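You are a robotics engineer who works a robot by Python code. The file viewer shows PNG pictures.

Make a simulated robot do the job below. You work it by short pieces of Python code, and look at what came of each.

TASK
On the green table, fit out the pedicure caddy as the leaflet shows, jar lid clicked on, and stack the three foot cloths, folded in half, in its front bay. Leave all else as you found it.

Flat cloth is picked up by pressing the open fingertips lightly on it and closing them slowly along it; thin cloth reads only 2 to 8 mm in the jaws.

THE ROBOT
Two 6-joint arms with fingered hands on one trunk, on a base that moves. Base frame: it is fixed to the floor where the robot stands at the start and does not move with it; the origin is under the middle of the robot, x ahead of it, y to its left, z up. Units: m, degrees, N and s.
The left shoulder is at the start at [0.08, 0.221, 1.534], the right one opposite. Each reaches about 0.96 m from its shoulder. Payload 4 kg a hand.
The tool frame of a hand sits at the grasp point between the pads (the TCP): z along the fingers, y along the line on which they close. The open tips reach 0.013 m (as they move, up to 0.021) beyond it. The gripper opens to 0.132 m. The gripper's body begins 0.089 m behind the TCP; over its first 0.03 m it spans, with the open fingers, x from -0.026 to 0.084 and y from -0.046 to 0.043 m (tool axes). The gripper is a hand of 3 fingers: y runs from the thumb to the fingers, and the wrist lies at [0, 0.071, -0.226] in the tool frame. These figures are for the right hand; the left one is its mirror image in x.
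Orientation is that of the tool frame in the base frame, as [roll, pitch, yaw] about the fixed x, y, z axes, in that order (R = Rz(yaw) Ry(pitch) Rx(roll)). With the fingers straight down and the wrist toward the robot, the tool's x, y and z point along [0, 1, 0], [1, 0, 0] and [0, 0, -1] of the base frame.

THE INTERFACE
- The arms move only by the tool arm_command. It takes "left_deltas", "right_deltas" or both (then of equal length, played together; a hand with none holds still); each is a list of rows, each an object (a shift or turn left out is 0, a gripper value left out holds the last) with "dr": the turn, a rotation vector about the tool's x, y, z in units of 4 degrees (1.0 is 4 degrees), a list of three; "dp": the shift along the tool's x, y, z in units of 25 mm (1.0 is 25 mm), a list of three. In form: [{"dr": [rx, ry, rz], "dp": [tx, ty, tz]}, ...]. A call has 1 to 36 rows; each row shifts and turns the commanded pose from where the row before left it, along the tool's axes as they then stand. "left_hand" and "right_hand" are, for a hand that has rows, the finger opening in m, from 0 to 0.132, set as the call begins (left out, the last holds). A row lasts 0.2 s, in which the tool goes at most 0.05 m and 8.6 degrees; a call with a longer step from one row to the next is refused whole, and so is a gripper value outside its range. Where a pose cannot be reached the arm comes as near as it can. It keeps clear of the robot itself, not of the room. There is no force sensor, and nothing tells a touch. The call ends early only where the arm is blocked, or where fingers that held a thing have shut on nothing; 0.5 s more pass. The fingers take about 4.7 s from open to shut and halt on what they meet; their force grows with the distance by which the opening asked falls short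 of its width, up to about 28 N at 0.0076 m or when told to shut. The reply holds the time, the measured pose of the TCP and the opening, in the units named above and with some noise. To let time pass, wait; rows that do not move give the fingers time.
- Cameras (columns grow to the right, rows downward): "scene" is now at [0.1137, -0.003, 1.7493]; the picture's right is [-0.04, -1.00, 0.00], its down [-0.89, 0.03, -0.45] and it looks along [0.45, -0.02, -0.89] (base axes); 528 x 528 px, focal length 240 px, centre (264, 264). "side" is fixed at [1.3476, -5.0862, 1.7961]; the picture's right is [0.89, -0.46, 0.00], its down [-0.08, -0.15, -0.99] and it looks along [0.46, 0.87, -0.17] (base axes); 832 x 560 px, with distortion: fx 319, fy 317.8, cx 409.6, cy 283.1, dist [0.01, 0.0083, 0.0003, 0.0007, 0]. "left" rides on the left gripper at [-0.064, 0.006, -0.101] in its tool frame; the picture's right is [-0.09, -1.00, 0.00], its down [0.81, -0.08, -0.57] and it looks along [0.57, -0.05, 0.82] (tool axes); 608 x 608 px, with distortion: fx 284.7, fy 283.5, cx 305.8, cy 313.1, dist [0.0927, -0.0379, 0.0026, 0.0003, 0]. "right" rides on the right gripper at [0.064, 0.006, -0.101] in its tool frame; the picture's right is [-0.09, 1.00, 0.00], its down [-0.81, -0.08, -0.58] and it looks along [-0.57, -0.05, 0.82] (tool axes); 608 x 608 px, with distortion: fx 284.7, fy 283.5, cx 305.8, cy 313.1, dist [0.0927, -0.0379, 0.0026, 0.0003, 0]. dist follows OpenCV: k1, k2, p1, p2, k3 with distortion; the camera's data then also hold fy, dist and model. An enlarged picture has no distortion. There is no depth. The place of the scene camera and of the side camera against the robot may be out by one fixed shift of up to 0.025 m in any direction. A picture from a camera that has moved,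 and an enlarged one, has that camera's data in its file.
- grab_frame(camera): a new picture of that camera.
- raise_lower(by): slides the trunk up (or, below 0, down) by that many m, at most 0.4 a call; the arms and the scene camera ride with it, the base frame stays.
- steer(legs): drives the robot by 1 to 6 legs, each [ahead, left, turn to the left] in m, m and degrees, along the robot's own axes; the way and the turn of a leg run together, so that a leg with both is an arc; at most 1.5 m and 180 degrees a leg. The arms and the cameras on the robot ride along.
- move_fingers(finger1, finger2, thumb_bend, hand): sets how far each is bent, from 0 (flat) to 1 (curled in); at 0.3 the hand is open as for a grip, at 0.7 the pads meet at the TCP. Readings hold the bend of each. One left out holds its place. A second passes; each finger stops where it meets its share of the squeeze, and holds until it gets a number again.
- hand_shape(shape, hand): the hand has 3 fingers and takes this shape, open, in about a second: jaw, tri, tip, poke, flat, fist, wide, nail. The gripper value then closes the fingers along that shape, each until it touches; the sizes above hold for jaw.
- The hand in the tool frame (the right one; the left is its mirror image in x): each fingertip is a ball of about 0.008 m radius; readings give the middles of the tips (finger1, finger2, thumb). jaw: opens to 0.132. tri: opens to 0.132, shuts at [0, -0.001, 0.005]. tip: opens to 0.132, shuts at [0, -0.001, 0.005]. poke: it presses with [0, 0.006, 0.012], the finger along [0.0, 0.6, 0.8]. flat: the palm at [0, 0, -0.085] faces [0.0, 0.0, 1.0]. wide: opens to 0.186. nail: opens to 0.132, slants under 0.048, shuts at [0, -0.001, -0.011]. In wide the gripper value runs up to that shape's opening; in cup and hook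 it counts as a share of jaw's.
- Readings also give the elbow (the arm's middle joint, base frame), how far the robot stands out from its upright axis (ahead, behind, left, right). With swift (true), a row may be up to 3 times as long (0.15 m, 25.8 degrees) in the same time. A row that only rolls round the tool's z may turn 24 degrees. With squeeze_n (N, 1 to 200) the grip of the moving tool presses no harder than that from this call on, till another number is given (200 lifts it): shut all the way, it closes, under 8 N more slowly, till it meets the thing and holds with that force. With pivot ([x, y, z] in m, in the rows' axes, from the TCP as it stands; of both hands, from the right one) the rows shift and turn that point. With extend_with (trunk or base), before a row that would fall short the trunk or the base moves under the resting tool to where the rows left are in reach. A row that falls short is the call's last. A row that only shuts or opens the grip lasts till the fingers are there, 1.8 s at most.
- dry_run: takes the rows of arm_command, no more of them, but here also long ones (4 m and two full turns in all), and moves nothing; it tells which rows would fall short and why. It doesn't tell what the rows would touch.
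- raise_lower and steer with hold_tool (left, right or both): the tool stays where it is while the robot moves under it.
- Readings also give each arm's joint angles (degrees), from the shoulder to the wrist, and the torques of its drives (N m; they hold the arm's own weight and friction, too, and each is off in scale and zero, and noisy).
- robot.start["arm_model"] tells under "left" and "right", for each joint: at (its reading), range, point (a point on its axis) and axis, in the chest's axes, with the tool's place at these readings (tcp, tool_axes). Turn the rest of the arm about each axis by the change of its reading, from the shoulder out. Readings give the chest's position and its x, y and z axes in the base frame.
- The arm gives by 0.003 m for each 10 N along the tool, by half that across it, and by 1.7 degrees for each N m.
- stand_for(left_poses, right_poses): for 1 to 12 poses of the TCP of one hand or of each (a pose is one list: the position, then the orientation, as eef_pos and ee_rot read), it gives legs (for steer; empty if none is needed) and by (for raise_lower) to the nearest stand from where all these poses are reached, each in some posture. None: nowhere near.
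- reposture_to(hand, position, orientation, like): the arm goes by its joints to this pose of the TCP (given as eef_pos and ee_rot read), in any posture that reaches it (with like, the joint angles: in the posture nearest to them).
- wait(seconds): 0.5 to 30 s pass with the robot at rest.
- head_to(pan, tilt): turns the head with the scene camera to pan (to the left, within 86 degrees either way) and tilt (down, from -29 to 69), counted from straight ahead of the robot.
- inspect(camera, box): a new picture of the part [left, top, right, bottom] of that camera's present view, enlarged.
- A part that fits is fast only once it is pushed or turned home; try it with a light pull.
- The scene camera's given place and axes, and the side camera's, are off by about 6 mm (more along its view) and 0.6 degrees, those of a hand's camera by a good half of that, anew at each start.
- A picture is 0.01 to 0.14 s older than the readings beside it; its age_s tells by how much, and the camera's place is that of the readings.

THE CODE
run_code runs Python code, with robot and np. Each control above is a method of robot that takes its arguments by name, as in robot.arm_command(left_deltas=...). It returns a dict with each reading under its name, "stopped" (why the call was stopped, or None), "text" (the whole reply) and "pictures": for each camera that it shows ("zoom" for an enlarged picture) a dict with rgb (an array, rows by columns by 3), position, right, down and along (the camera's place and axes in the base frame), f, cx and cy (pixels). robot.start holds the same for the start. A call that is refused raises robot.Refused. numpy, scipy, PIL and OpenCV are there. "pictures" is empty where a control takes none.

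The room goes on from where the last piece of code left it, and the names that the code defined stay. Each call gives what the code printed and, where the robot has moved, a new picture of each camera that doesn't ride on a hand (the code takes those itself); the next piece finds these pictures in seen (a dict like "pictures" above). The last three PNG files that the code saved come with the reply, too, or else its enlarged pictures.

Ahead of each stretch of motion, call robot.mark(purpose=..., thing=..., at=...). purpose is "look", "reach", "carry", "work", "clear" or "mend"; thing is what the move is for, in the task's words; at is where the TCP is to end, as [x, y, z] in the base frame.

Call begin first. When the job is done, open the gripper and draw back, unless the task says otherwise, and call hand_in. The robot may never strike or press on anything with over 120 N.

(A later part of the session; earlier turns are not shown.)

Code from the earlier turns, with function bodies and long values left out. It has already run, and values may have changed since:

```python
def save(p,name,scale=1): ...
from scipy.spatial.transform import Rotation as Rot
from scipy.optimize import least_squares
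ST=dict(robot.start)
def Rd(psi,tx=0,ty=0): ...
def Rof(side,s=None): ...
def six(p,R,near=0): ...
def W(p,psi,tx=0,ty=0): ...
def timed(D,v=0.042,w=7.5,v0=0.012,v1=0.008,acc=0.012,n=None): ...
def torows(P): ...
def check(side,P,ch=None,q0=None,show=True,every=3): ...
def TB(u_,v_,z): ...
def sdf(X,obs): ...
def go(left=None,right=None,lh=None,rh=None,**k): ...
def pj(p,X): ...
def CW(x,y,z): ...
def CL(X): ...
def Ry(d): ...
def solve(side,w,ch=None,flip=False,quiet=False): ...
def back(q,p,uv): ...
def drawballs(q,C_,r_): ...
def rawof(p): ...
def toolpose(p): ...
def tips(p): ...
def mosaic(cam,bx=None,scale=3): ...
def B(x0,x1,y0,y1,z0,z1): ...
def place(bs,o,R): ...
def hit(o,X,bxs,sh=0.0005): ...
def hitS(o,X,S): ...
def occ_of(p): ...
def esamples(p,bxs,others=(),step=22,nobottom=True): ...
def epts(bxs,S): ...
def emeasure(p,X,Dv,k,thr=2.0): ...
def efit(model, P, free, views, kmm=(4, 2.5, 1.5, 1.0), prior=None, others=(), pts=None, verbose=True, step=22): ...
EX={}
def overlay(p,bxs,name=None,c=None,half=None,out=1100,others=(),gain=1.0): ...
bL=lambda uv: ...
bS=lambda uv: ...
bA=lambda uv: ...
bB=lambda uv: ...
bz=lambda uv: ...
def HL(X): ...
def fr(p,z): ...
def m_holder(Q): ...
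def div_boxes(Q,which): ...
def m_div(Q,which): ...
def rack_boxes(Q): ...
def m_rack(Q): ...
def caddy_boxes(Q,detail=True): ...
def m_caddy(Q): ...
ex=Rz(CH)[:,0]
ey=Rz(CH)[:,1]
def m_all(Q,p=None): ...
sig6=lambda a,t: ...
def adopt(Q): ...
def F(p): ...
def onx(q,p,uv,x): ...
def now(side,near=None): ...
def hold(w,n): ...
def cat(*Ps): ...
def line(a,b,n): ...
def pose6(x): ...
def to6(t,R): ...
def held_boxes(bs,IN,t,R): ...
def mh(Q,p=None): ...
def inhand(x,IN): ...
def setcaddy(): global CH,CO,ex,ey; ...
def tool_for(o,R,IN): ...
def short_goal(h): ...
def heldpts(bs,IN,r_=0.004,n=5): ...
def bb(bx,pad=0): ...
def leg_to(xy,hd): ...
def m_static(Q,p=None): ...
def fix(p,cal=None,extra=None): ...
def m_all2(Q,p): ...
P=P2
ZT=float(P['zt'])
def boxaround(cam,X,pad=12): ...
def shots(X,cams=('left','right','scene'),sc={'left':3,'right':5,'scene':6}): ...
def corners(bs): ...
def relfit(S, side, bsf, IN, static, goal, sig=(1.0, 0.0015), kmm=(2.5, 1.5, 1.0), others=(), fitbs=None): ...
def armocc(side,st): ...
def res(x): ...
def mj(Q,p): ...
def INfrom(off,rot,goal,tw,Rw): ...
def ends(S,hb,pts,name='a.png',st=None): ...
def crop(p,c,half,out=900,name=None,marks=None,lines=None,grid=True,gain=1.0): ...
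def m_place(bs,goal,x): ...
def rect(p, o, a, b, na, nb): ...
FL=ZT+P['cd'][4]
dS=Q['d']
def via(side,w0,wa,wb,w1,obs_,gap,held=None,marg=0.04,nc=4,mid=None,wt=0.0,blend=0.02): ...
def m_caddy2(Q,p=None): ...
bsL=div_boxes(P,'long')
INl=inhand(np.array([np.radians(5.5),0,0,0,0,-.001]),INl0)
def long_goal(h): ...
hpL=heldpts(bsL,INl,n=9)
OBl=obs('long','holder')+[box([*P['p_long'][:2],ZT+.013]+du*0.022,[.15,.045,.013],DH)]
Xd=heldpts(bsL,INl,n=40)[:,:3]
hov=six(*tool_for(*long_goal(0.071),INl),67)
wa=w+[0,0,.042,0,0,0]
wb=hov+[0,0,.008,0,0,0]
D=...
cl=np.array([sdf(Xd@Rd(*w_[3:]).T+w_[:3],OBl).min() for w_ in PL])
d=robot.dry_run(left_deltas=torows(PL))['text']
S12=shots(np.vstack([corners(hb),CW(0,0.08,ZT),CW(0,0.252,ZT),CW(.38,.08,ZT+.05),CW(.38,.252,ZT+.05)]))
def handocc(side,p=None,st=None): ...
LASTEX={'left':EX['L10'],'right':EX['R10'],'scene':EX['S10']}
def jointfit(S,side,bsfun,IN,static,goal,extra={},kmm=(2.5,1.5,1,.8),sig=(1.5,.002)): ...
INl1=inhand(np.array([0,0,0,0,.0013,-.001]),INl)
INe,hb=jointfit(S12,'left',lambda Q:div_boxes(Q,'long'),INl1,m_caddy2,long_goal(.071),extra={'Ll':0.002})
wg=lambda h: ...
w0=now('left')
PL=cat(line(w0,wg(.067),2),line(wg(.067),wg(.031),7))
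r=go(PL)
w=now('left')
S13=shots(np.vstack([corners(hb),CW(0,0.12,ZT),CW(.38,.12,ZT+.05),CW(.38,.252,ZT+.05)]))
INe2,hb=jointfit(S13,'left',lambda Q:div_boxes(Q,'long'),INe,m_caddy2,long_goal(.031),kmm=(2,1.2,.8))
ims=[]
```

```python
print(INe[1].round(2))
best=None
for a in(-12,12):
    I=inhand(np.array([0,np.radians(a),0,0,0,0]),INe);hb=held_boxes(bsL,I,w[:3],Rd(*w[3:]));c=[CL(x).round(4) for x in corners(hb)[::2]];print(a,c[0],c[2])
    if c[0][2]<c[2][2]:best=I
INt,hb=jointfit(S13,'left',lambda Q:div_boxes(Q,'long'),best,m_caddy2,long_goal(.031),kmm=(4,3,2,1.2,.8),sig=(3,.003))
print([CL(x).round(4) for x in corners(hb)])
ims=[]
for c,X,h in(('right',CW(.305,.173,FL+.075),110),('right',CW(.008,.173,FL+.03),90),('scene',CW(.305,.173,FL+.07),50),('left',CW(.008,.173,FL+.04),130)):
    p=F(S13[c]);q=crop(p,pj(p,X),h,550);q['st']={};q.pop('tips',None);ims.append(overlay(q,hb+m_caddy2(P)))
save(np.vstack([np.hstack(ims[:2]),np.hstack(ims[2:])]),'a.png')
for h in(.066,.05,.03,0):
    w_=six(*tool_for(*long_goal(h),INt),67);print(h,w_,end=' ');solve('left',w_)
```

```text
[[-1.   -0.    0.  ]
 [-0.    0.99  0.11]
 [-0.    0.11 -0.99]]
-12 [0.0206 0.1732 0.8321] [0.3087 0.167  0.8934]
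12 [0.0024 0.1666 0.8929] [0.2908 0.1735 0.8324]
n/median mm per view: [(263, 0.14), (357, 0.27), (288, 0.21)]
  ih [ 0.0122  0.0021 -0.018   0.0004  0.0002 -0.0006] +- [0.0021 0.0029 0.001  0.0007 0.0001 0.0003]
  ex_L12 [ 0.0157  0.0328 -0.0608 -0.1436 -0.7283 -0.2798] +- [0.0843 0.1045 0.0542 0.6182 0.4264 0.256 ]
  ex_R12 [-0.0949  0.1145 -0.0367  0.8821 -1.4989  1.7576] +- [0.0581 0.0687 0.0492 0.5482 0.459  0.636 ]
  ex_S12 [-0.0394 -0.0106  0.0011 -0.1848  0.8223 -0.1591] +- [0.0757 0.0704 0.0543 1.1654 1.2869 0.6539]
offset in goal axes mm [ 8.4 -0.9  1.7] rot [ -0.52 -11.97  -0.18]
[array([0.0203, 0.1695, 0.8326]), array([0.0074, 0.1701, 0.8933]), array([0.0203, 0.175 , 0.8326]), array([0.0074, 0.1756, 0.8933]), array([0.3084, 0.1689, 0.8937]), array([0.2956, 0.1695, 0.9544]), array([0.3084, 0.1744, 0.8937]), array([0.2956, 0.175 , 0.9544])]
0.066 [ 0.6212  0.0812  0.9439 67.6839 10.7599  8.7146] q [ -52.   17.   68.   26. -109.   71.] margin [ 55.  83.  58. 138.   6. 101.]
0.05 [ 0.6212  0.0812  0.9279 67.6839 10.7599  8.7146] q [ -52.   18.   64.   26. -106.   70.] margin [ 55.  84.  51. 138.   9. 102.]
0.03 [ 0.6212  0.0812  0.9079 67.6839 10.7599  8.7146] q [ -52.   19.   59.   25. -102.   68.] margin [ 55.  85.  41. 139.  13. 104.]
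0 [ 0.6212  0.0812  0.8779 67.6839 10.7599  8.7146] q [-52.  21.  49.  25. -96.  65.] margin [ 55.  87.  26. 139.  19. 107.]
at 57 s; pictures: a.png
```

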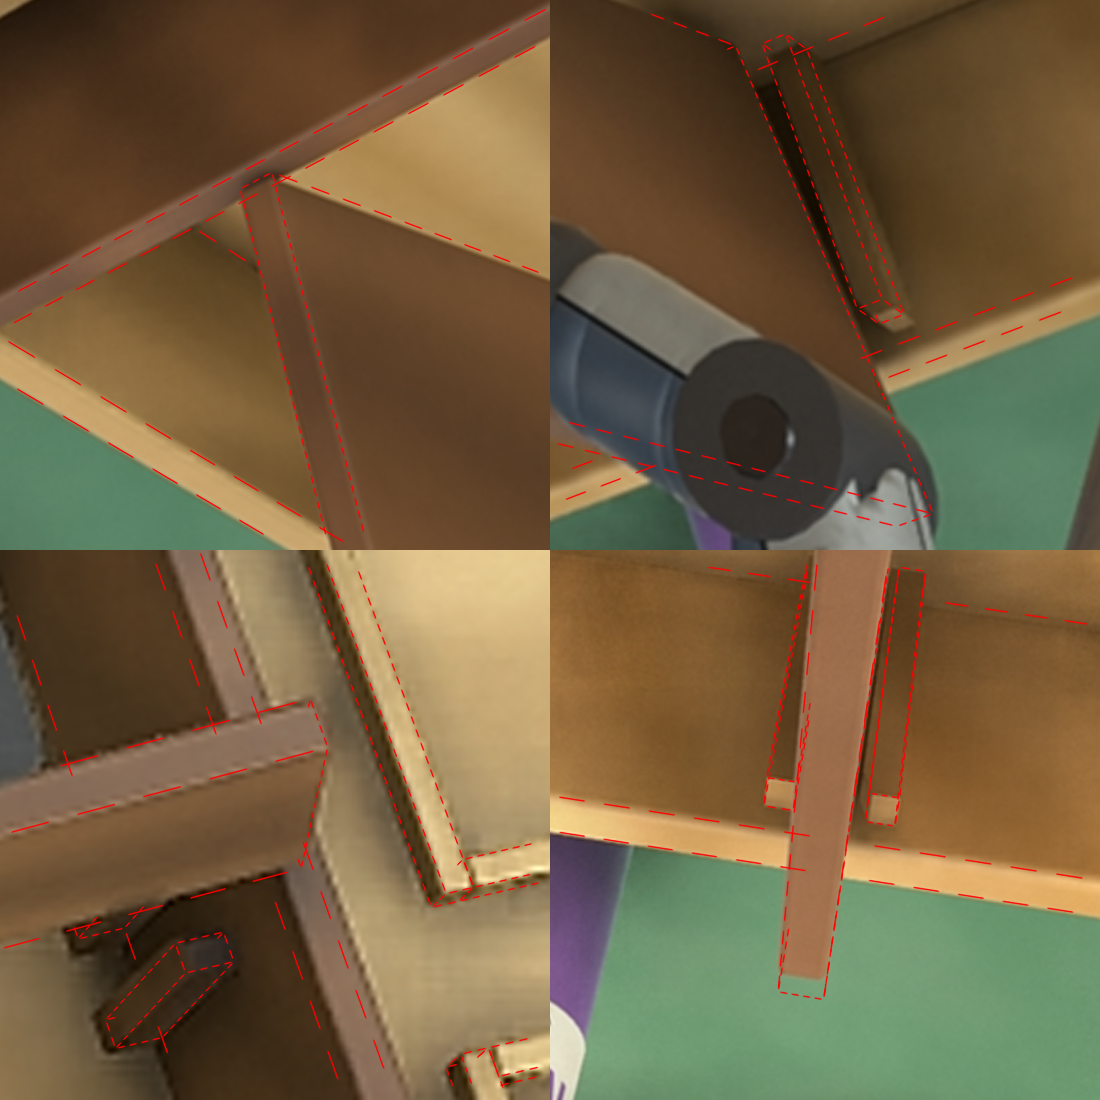

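```python
INt=inhand(np.array([0,np.radians(-0.4),0,0,0,0]),INt)
def lg(h,dx=0): o,R=long_goal(h);return o+ex*dx,R
w0=now('left');w1=six(*tool_for(*lg(.068,-.0025),INt),67);PL=line(w0,w1,7)
for w_ in PL:c=[CL(x).round(4) for x in corners(held_boxes(bsL,INt,w_[:3],Rd(*w_[3:])))];print(c[0],c[4])
d=robot.dry_run(left_deltas=torows(PL))['text'];print(d);assert 'every row' in d
robot.mark(purpose='mend',thing='long divider',at=list(w1[:3]))
r=go(PL);w=now('left')
hb=held_boxes(bsL,INt,w[:3],Rd(*w[3:]))
S14=shots(np.vstack([corners(hb),CW(0,0.08,ZT),CW(0,0.252,ZT),CW(.42,.03,ZT+.05),CW(.42,.252,ZT+.05)]))
P['dS']=dS.copy();LASTEX['right']=EX['R11']
def m_caddy2(Q,p=None): return m_caddy(Q)+m_place(div_boxes(Q,'short'),short_goal(0),Q['dS'])
INe,hb=jointfit(S14,'left',lambda Q:div_boxes(Q,'long'),INt,m_caddy2,long_goal(.068),extra={'dS':sig6(1.5,.001),'Ll':.001},kmm=(2.5,1.5,1,.8))
print([CL(x).round(4) for x in corners(hb)[::2]]);print([CL(x).round(4) for x in corners(m_caddy2(P)[-3:-2])])
ims=[]
for c,X,h in(('right',CW(.305,.173,FL+.07),70),('right',CW(.008,.173,FL+.06),70),('scene',CW(.305,.173,FL+.07),50),('left',CW(.008,.173,FL+.07),200)):
    p=F(S14[c]);q=crop(p,pj(p,X),h,550);q['st']={};q.pop('tips',None);ims.append(overlay(q,hb+m_caddy2(P)))
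save(np.vstack([np.hstack(ims[:2]),np.hstack(ims[2:])]),'a.png')
```

```text
[0.0207 0.1696 0.8317] [0.3086 0.1688 0.8948]
[0.019  0.1697 0.8382] [0.3081 0.1689 0.8951]
[0.0166 0.1698 0.8476] [0.3073 0.1691 0.8956]
[0.0139 0.1699 0.8588] [0.3062 0.1693 0.8961]
[0.0113 0.17   0.8706] [0.3049 0.1695 0.8968]
[0.0091 0.17   0.882 ] [0.3034 0.1698 0.8974]
[0.0073 0.1701 0.8917] [0.3019 0.17   0.898 ]
[0.0062 0.1701 0.8984] [0.3008 0.1701 0.8984]
every row is in reach
left fingertips at the last pose, as now bent (base frame): [[0.632, 0.087, 0.94], [0.61, 0.096, 0.944], [0.615, 0.075, 0.941]]
t 58.7 stopped None
left at [ 0.6189  0.0828  0.9453 67.4139 11.2832  9.2038] err [ 0.   0.6 -0.6 -0.3  0.4  0.1] gap 0.0018 q [-52.9, 16.4, 0.0, 69.0, 25.9, -109.6, 71.7]
n/median mm per view: [(231, 0.12), (525, 0.19), (334, 0.16)]
  ih [ 0.0071  0.0338  0.0048 -0.0008  0.0003 -0.0017] +- [0.0019 0.0034 0.0009 0.0008 0.0001 0.0004]
  ex_L13 [-0.1751  0.1368 -0.0418 -0.189   0.0963 -0.5331] +- [0.0973 0.1118 0.0632 0.6548 0.5279 0.3232]
  ex_R13 [ 0.1167 -0.128  -0.1236 -1.3666 -1.0192 -0.5922] +- [0.0559 0.0371 0.0341 0.3524 0.3042 0.5039]
  ex_S13 [-0.002  -0.0023 -0.0142  0.1533  0.1822 -0.2815] +- [0.0726 0.0726 0.0447 1.1997 1.2518 0.656 ]
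  dS [-0.0006  0.0008 -0.0005  0.0003 -0.0001  0.0001] +- [0.0042 0.0019 0.0018 0.0002 0.0002 0.0002]
  Ll 0.2945 +- 0.0009
offset in goal axes mm [-3.1 -0.   0.4] rot [-0.49  2.36 -0.31]
[array([0.0058, 0.1709, 0.9048]), array([0.0058, 0.1765, 0.9048]), array([0.3001, 0.1693, 0.8927]), array([0.3001, 0.1748, 0.8927])]
[array([0.3046, 0.2432, 0.8306]), array([0.3046, 0.2431, 0.8927]), array([0.3101, 0.2432, 0.8306]), array([0.3101, 0.2431, 0.8927]), array([0.3044, 0.0085, 0.8304]), array([0.3045, 0.0085, 0.8925]), array([0.31  , 0.0085, 0.8304]), array([0.31  , 0.0085, 0.8925])]
at 59 s; pictures: scene, side, a.png
```

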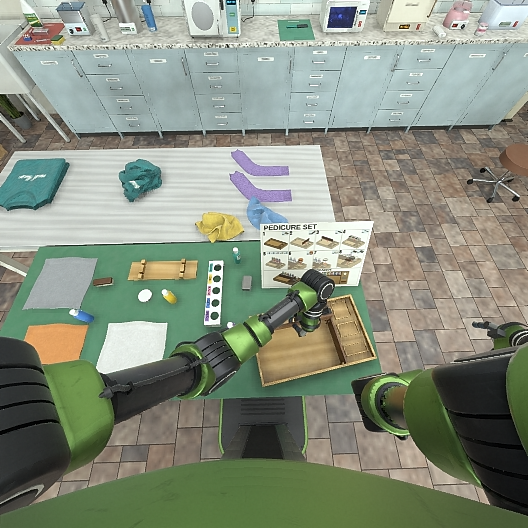

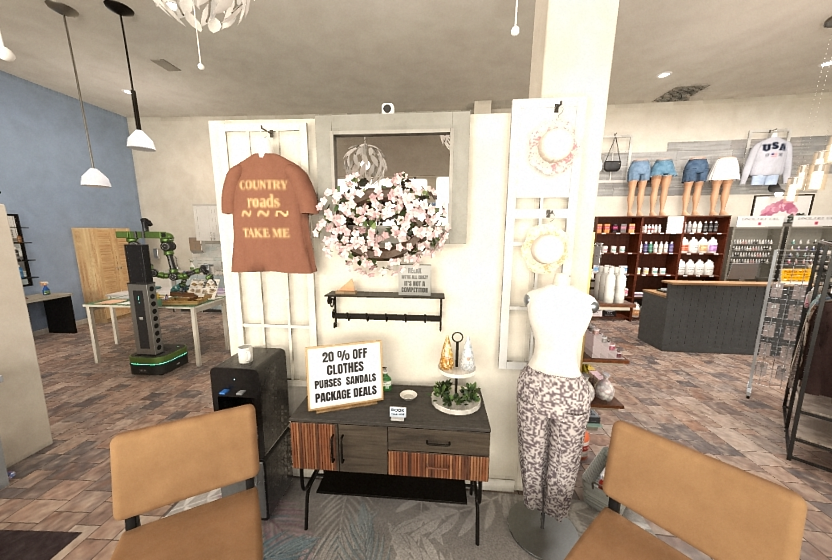

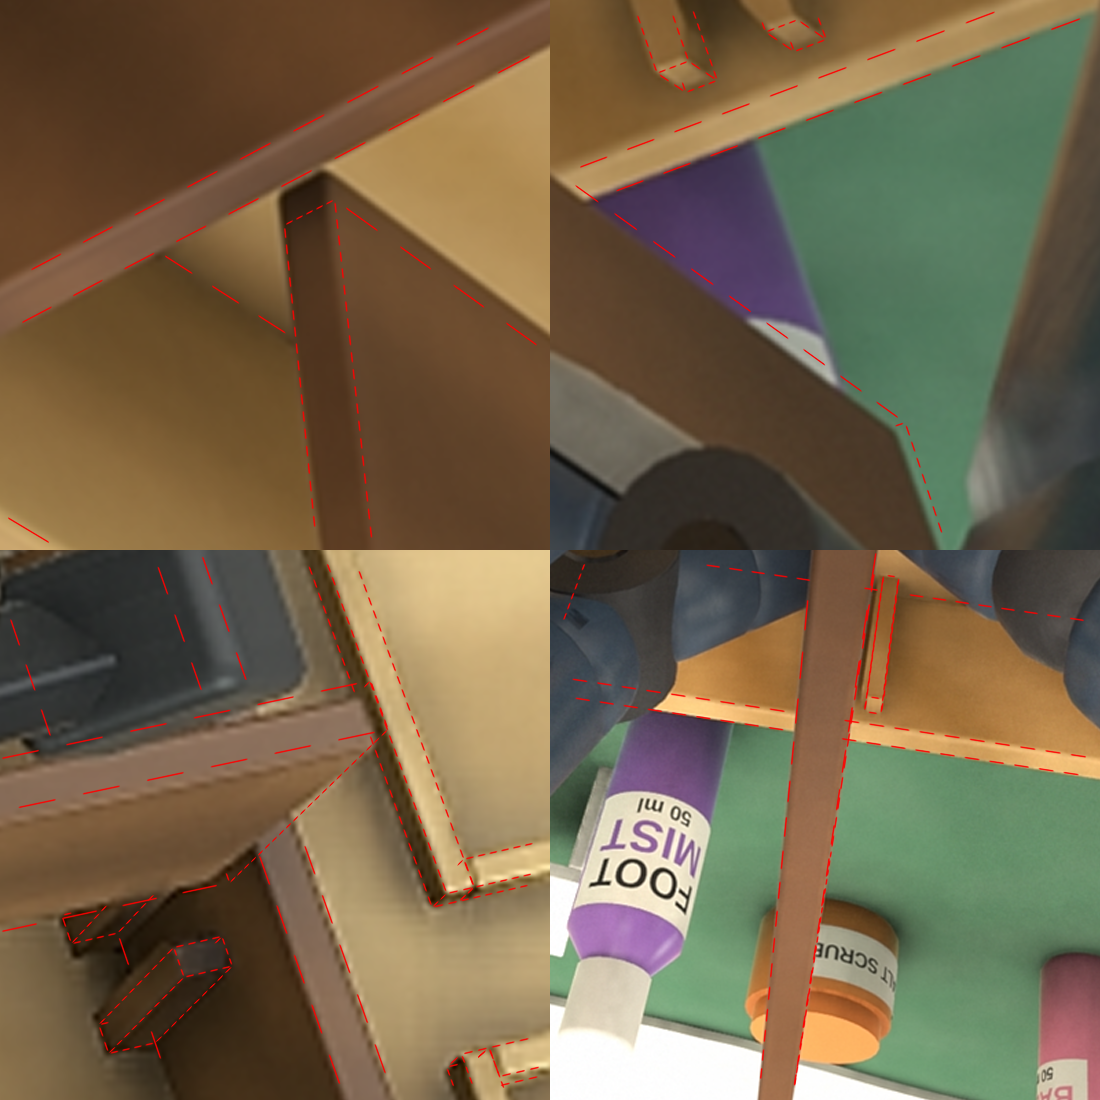

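```python
I=inhand(np.array([0,np.radians(1.3),0,0,0,0.0005]),INe)
INe,hb=jointfit(S14,'left',lambda Q:div_boxes(Q,'long'),I,m_caddy2,long_goal(.068),kmm=(3,2,1.5,1,.8))
print([CL(x).round(4) for x in corners(hb)[::2]])
def four(S,hb,spec,name='a.png'):
    ims=[]
    for c,X,h in spec:
        p=F(S[c]);q=crop(p,pj(p,X),h,550);q['st']={};q.pop('tips',None);ims.append(overlay(q,hb+m_caddy2(P)))
    save(np.vstack([np.hstack(ims[:2]),np.hstack(ims[2:])]),name)
four(S14,hb,(('right',CW(.305,.173,FL+.085),130),('right',CW(.008,.173,FL+.06),70),('scene',CW(.305,.173,FL+.07),50),('left',CW(.008,.173,FL+.11),200)))
```

```text
n/median mm per view: [(225, 0.13), (520, 0.19), (334, 0.16)]
  ih [-0.0039  0.0127  0.0024 -0.0003  0.0002  0.0001] +- [0.002  0.0044 0.0009 0.0007 0.0001 0.0004]
  ex_L13 [-0.1225  0.0803 -0.0817 -0.3408 -0.2465 -0.3619] +- [0.0991 0.1138 0.0648 0.6698 0.5412 0.3247]
  ex_R13 [ 0.1118 -0.1248 -0.1277 -1.3431 -1.0431 -0.5371] +- [0.0454 0.0359 0.0344 0.3414 0.2961 0.4116]
  ex_S13 [-0.0048 -0.0047 -0.0139  0.1093  0.2325 -0.2789] +- [0.0713 0.0666 0.0426 1.0904 1.2345 0.6213]
offset in goal axes mm [-4.6 -0.2 -0.5] rot [-0.39  4.41 -0.32]
[array([0.0045, 0.1708, 0.9092]), array([0.0045, 0.1764, 0.9092]), array([0.2982, 0.1691, 0.8866]), array([0.2982, 0.1746, 0.8865])]
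at 59 s; pictures: a.png
```

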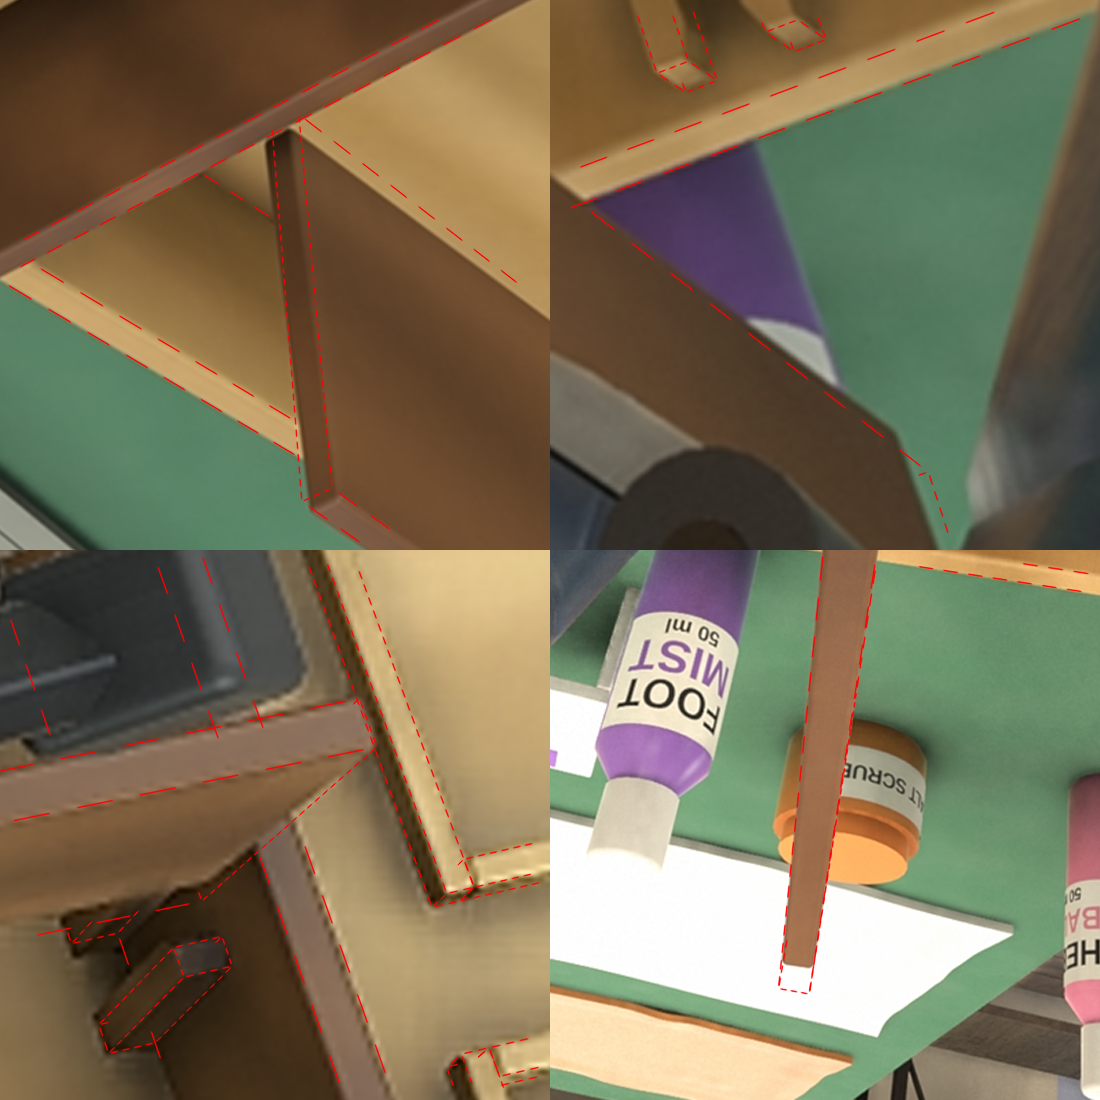

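```python
spec=(('right',CW(.305,.173,FL+.085),130),('right',CW(.008,.173,FL+.06),70),('scene',CW(.305,.173,FL+.07),50),('left',CW(.008,.173,FL+.11),200))
qs=[crop(F(S14[c]),pj(F(S14[c]),X),h,550) for c,X,h in spec]
ob=[(0,(1,1,0),(267,143)),(0,(1,-1,0),(292,129)),(0,(1,1,1),(311,509)),(0,(1,-1,1),(338,497)),(1,(-1,-1,0),(346,432)),(2,(1,1,1),(361,152)),(2,(1,-1,1),(374,202)),(3,(-1,1,1),(234,416)),(3,(-1,-1,1),(261,416))]
def ptfit(qs,ob,hb,dims,L0,sL=.001):
    R0_=hb[0][2];o0=hb[0][0]-R0_@[0,0,dims[2]/2]
    def res(x):
        R=R0_@Rot.from_rotvec(x[:3]).as_matrix();o=o0+R0_@x[3:6];e=[]
        for i,s,uv in ob:
            X=o+R@(np.array(s)*[x[6]/2,dims[1]/2,dims[2]]);e.append((pj(qs[i],X)-uv)*((X-qs[i]['position'])@qs[i]['along'])/qs[i]['f']*1e3)
        return np.r_[np.concatenate(e)/0.3,x[:3]/np.radians([.4,3,1]),x[3:6]/.004,(x[6]-L0)/sL]
    s=least_squares(res,np.r_[np.zeros(6),L0],x_scale=1e-3);x=s.x;print('res mm',(s.fun[:2*len(ob)]*.3).round(1),'L',x[6].round(4))
    return o0+R0_@x[3:6],R0_@Rot.from_rotvec(x[:3]).as_matrix(),x[6]
o,R,L_=ptfit(qs,ob,hb,(0,.0053,.0617),.2946,.003);g_=long_goal(.068)
print(((o-g_[0])@g_[1]*1e3).round(1),Rot.from_matrix(g_[1].T@R).as_rotvec(degrees=True).round(2))
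P['Ll']=np.array(L_);bsL=div_boxes(P,'long');hb=place(bsL,o,R);print([CL(x).round(4) for x in corners(hb)]);four(S14,hb,spec)
tw,Rw=toolpose(S14['left']);INe=(Rw.T@(o-tw),Rw.T@R)
```

```text
res mm [ 0.1 -0.6  0.2 -0.6 -0.1  0.6  0.2  0.3 -0.  -0.  -0.2 -0.   0.1 -0.4 -0.2 -0.3  0.2  0.5] L 0.2937
[-3.9  1.  -1.5] [ 0.98  3.28 -0.48]
[array([0.0054, 0.1723, 0.9053]), array([0.009 , 0.1712, 0.9672]), array([0.0055, 0.1778, 0.9053]), array([0.009 , 0.1767, 0.9673]), array([0.2987, 0.17  , 0.8884]), array([0.3022, 0.1689, 0.9503]), array([0.2987, 0.1755, 0.8885]), array([0.3023, 0.1744, 0.9504])]
at 59 s; pictures: a.png
```

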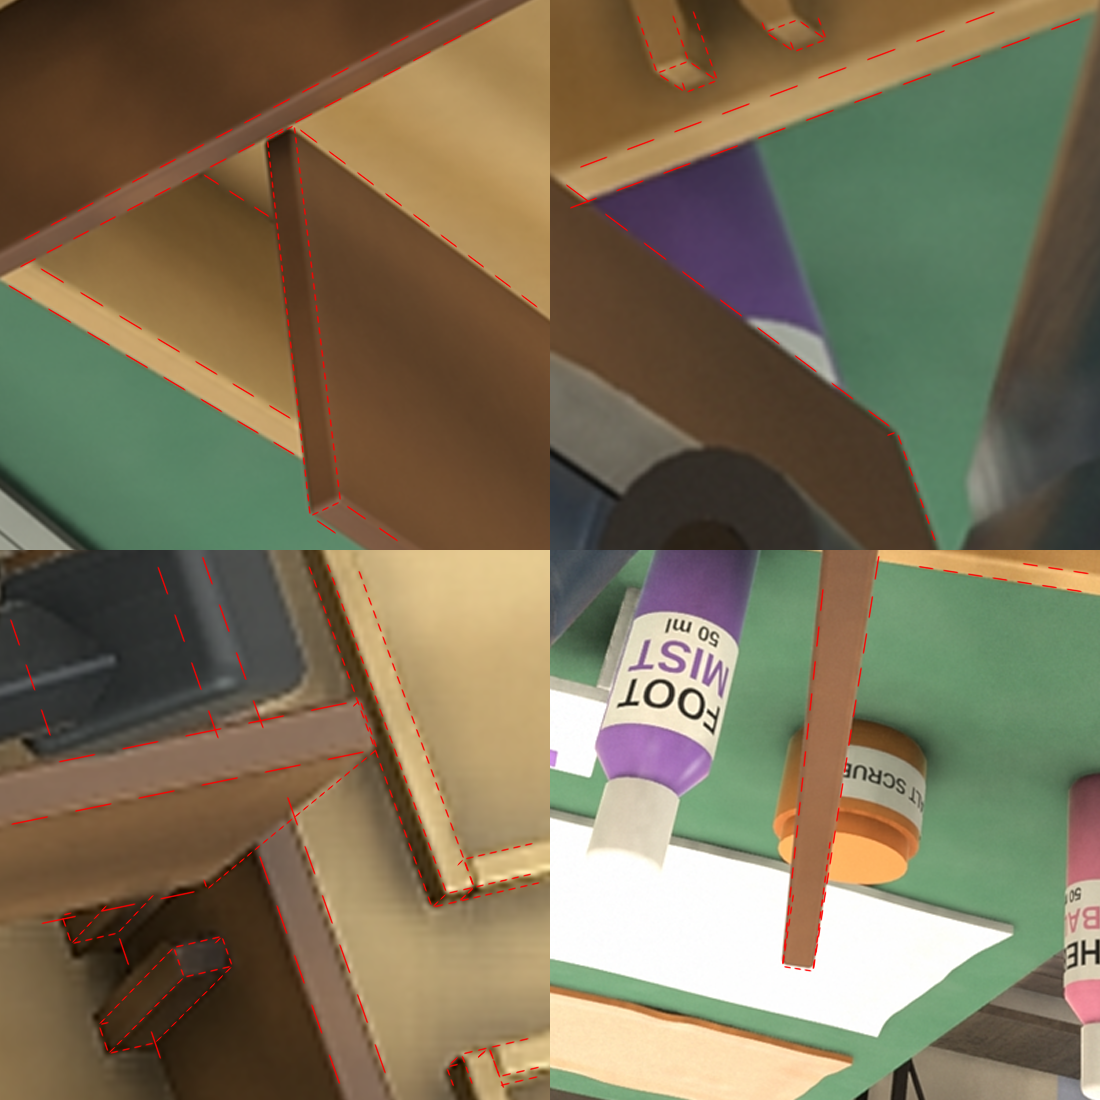

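```python
INe=INfrom([-3.9,0.4,-1.3],[0.3,3.3,-0.4],long_goal(.068),tw,Rw);XL=0.1562
def lg(h,dx=0,ry=0): o,R=long_goal(h);return o+ex*dx,R@Ry(ry)
w0=now('left');w1=six(*tool_for(*lg(.047,0,0.4),INe),67)
robot.mark(purpose='carry',thing='long divider',at=[*w1[:2],0.879])
r=go(line(w0,w1,5));w=now('left');print(w-w1)
hb=held_boxes(bsL,INe,w[:3],Rd(*w[3:]))
S15=shots(np.vstack([corners(hb),CW(0,0.08,ZT),CW(0,0.252,ZT),CW(.42,.03,ZT+.05),CW(.42,.252,ZT+.05)]))
INe2,hb2=jointfit(S15,'left',lambda Q:div_boxes(Q,'long'),INe,m_caddy2,long_goal(.047),kmm=(1.5,1,.8),sig=(.4,.0005))
spec=(('right',CW(.305,.173,FL+.085),100),('right',CW(.008,.173,FL+.045),70),('scene',CW(.305,.173,FL+.06),50),('left',CW(.008,.173,FL+.075),220));four(S15,hb2,spec)
print([CL(x).round(4) for x in corners(hb2)[::2]])
```

```text
t 60.5 stopped None
left at [ 0.6201  0.0822  0.9258 68.0283  9.8471  6.4032] err [-0.8  0.5  0.2  0.1  0.1 -0.4] gap 0.0018 q [-52.2, 15.3, 0.0, 67.6, 26.5, -105.0, 69.0]
[-0.0002 -0.      0.0002  0.1818  0.0531 -0.3035]
n/median mm per view: [(222, 0.15), (545, 0.19), (345, 0.18)]
  ih [-0.0101  0.0058 -0.0023 -0.0002  0.0006  0.0003] +- [0.0047 0.0033 0.0013 0.0004 0.0001 0.0003]
  ex_L14 [-0.0559  0.1388  0.0207 -0.2636 -0.0906 -0.6589] +- [0.0854 0.0918 0.0576 0.5094 0.4547 0.2762]
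  ex_R14 [ 0.0953 -0.1258 -0.1092 -1.1684 -0.9616 -0.3725] +- [0.0418 0.036  0.0296 0.3212 0.2611 0.3953]
  ex_S14 [ 0.0009  0.0008 -0.016   0.1207  0.092  -0.2407] +- [0.0705 0.0664 0.042  1.086  1.2229 0.6164]
offset in goal axes mm [-0.6  0.7 -0.5] rot [0.69 0.55 0.24]
[array([0.0088, 0.1703, 0.8782]), array([0.0088, 0.1758, 0.8783]), array([0.3025, 0.1715, 0.8754]), array([0.3025, 0.177 , 0.8755])]
at 60 s; pictures: scene, side, a.png
```

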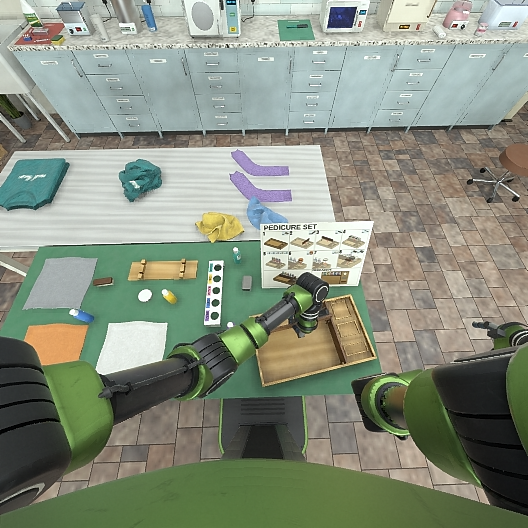

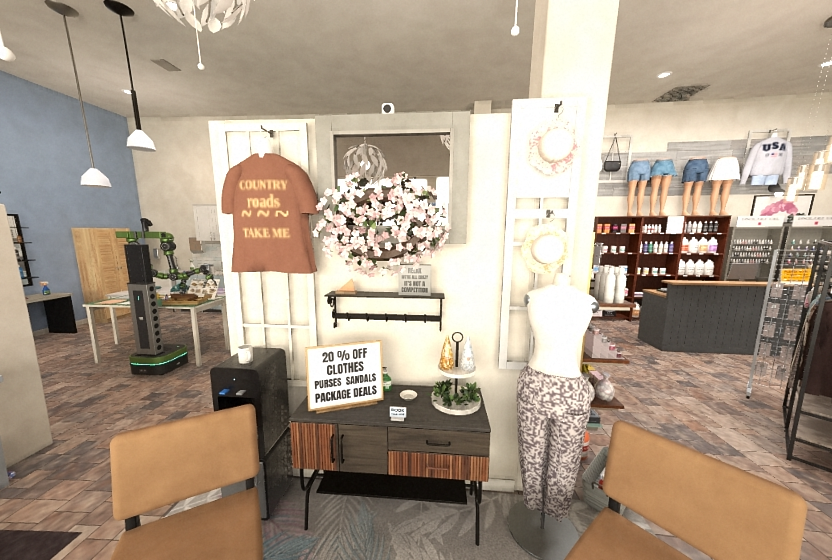

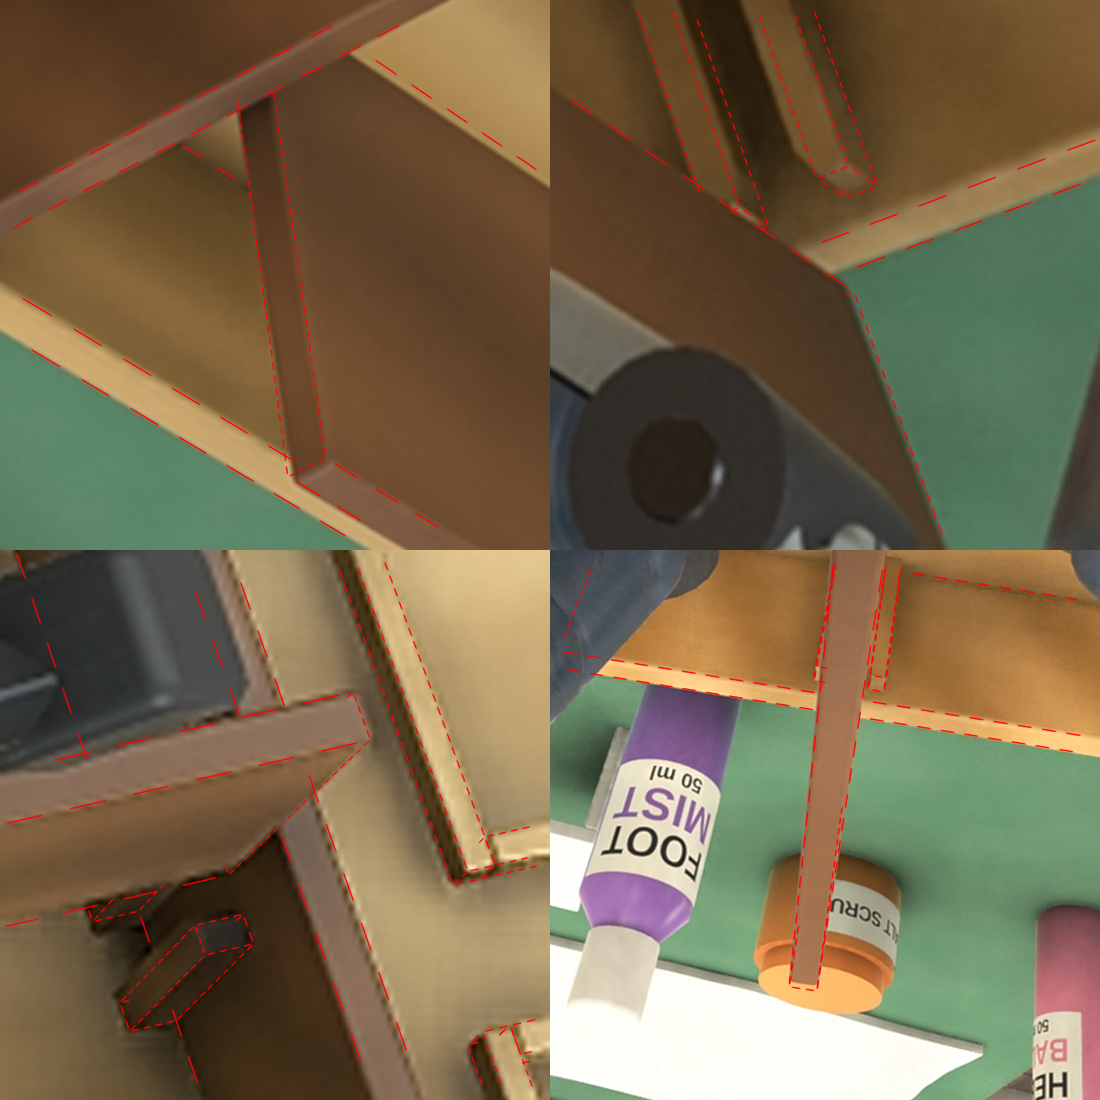

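```python
w0=now('left');d0=ex*0.0011-ey*0.0005
w1=w0+np.r_[d0+[0,0,-.0015],-0.15,0,0];w2=w1+[0,0,-.017,0,0,0]
r=go(cat(line(w0,w1,1),line(w1,w2,4)));w=now('left');print(w-w2)
hb=held_boxes(bsL,INe2,w[:3],Rd(*w[3:]))
S16=shots(np.vstack([corners(hb),CW(0,0.08,ZT),CW(0,0.252,ZT)]))
for c in S16:EX[S16[c]['tag']]=LASTEX[c]
spec=(('right',CW(.305,.173,FL+.075),100),('right',CW(.008,.173,FL+.04),70),('scene',CW(.305,.173,FL+.045),50),('left',CW(.008,.173,FL+.06),220));four(S16,hb,spec)
```

```text
t 61.9 stopped None
left at [ 0.6192  0.0818  0.9079 68.1283  9.8359  6.4204] err [-2.3  1.   0.6  0.2 -0.  -0.1] gap 0.0018 q [-52.2, 16.2, 0.0, 63.2, 26.2, -101.8, 67.5]
[-0.0018  0.0004  0.0005  0.208  -0.0322 -0.0353]
at 62 s; pictures: scene, side, a.png
```

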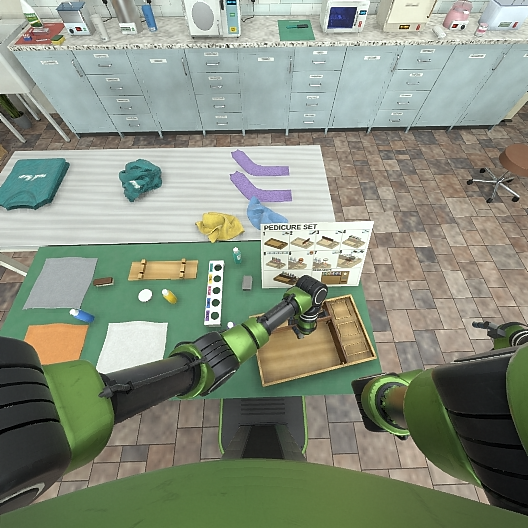

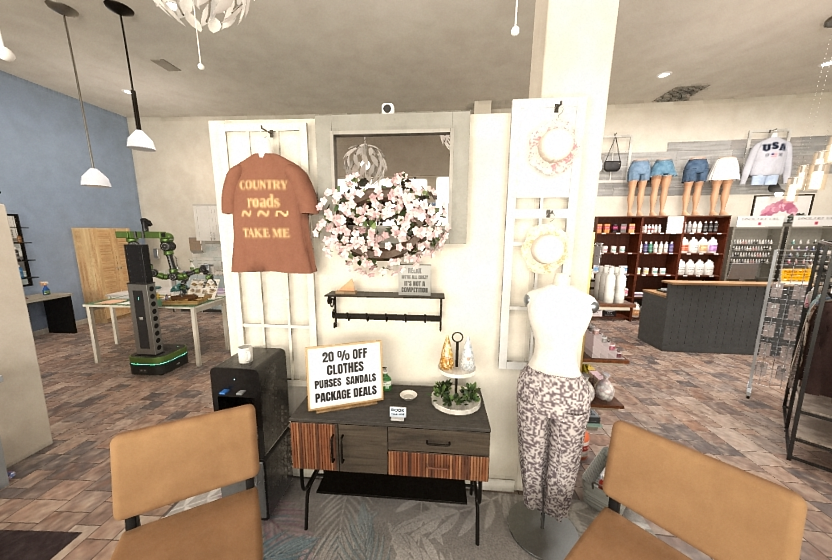

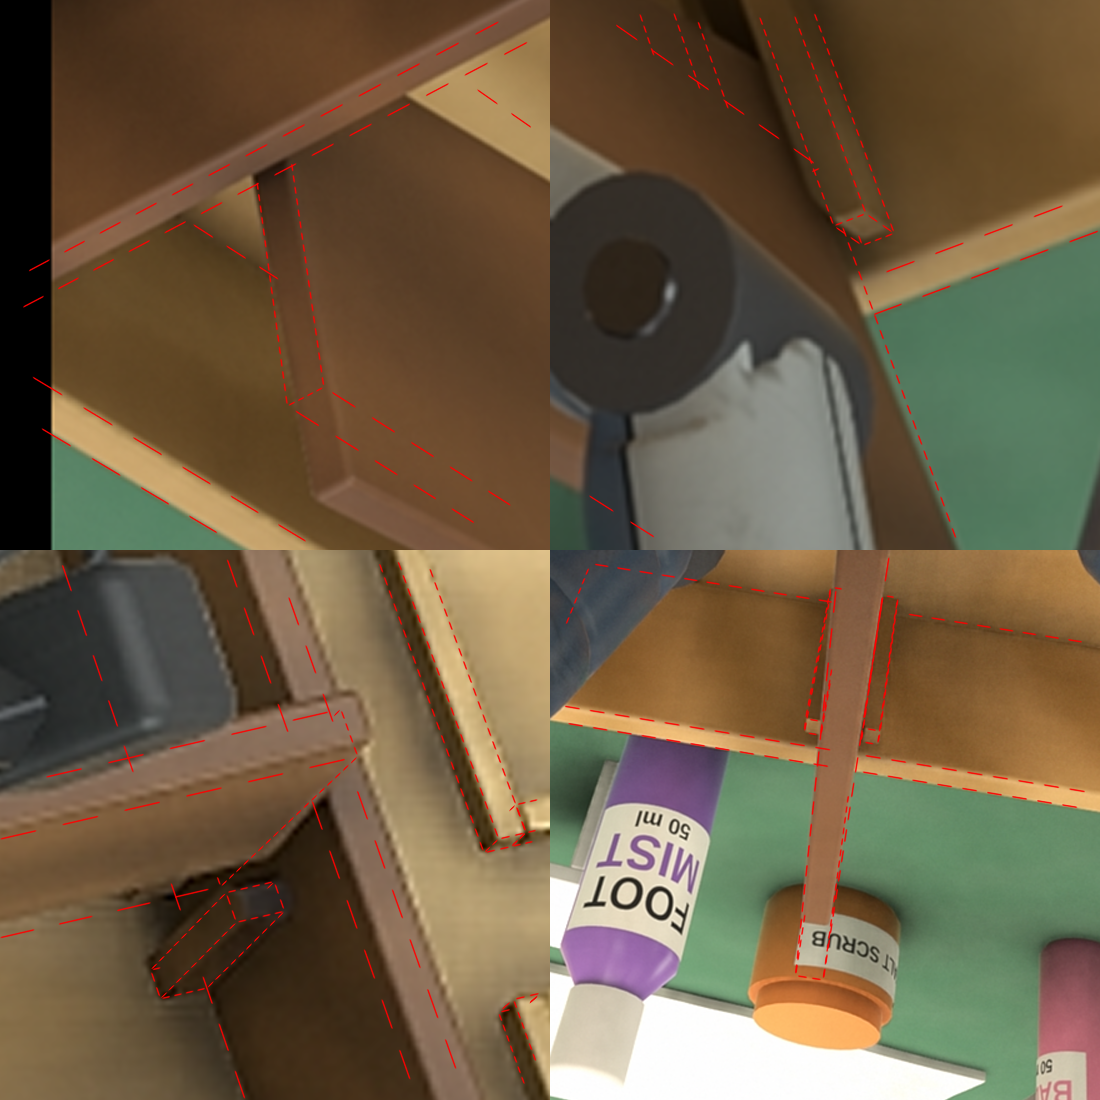

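```python
qs=[crop(F(S16[c]),pj(F(S16[c]),X),h,550) for c,X,h in spec]
ob=[(0,(1,1,1),(319,496)),(0,(1,-1,1),(351,478)),(2,(1,1,1),(355,143)),(2,(1,-1,1),(370,192)),(3,(-1,1,1),(252,372)),(3,(-1,-1,1),(280,375))]
I=inhand(np.array([0,np.radians(-6.5),0,0,0,0]),INe2);hb=held_boxes(bsL,I,w[:3],Rd(*w[3:]))
o,R,L_=ptfit(qs,ob,hb,(0,.0053,.0617),.2938,.0004);g_=long_goal(0)
print(((o-g_[0])@g_[1]*1e3).round(1),Rot.from_matrix(g_[1].T@R).as_rotvec(degrees=True).round(2))
hb=place(bsL,o,R);print([(CL(x)-[0,0,FL]).round(4) for x in corners(hb)]);four(S16,hb,spec)
print('pinch',CL(w[:3]+Rd(*w[3:])@[0,0,.004])-[0,0,FL],ST['left_joint torques'])
```

```text
res mm [-0.4  0.1  0.   0.1 -0.1  0.4  0.   0.   0.3 -0.1 -0.3  0.1] L 0.2938
[ 2.  -0.5 28.9] [ 0.65 -3.74  0.06]
[array([0.0116, 0.1695, 0.0193]), array([0.0076, 0.1688, 0.0812]), array([0.0116, 0.175 , 0.0194]), array([0.0076, 0.1743, 0.0813]), array([0.3047, 0.1697, 0.0385]), array([0.3007, 0.169 , 0.1004]), array([0.3047, 0.1752, 0.0385]), array([0.3007, 0.1745, 0.1004])]
pinch [0.155  0.1737 0.0734] [-2.61, 15.29, 0.16, 7.23, 0.61, 1.0, -0.6]
at 62 s; pictures: a.png
```

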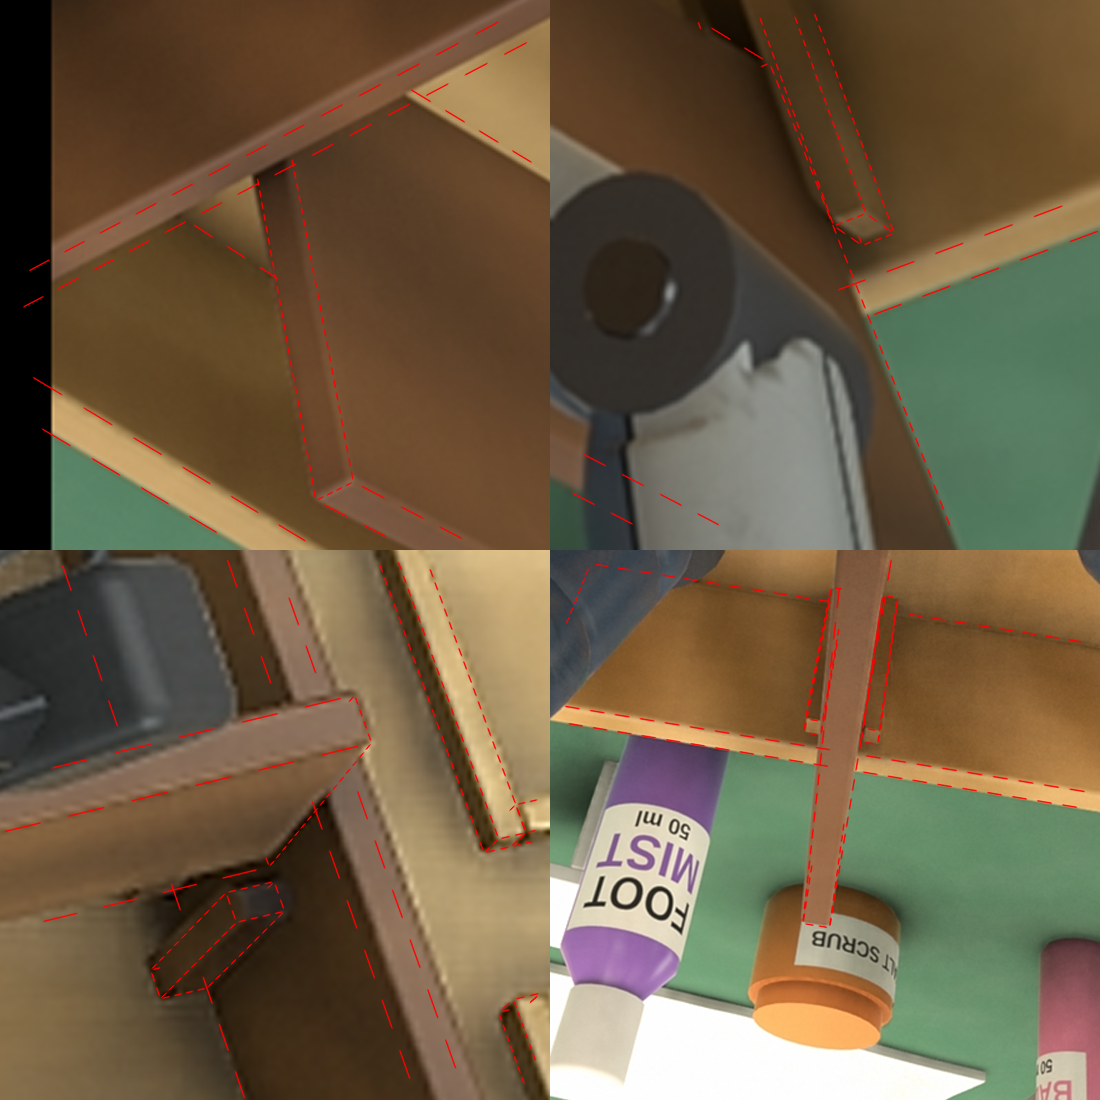

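```python
w0=now('left');R1=Rot.from_rotvec(ey*np.radians(3.7)).as_matrix()@Rd(*w0[3:])
w1=six(w0[:3]-ex*0.0018+ey*0.0003+[0,0,-.004],R1,67);w2=w1+[0,0,-.028,0,0,0]
tq0=np.array(ST['left_joint torques'])
robot.mark(purpose='work',thing='long divider',at=list(w2[:3]))
r=go(cat(line(w0,w1,3),line(w1,w2,7)));w=now('left');print(w-w2,np.array(r['left_joint torques'])-tq0,CL(w[:3])-[0,0,FL])
hb=place(bsL,*long_goal(0))
S17=shots(np.vstack([corners(hb),CW(0,0.08,ZT),CW(0,0.252,ZT),CW(.42,.03,ZT+.05),CW(.42,.252,ZT+.05)]))
for c in S17:EX[S17[c]['tag']]=LASTEX[c]
spec=(('right',CW(.305,.173,FL+.06),100),('right',CW(.008,.173,FL+.03),90),('scene',CW(.305,.173,FL+.045),50),('left',CW(.008,.173,FL+.04),220));four(S17,hb,spec)
```

```text
t 64.3 stopped None
left at [ 0.6203  0.0797  0.8867 68.0063 11.1837  9.86  ] err [ 2.1 -2.4 10.9  0.  -0.  -0. ] gap 0.0045 q [-53.0, 21.3, 0.0, 51.2, 25.0, -98.2, 67.0]
[ 0.0025 -0.0028  0.011   0.0235 -0.0822  0.0392] [ 1.31 -8.15  0.01 -6.74 -1.18  2.2  -0.64] [0.1573 0.1718 0.0563]
at 64 s; pictures: scene, side, a.png
```

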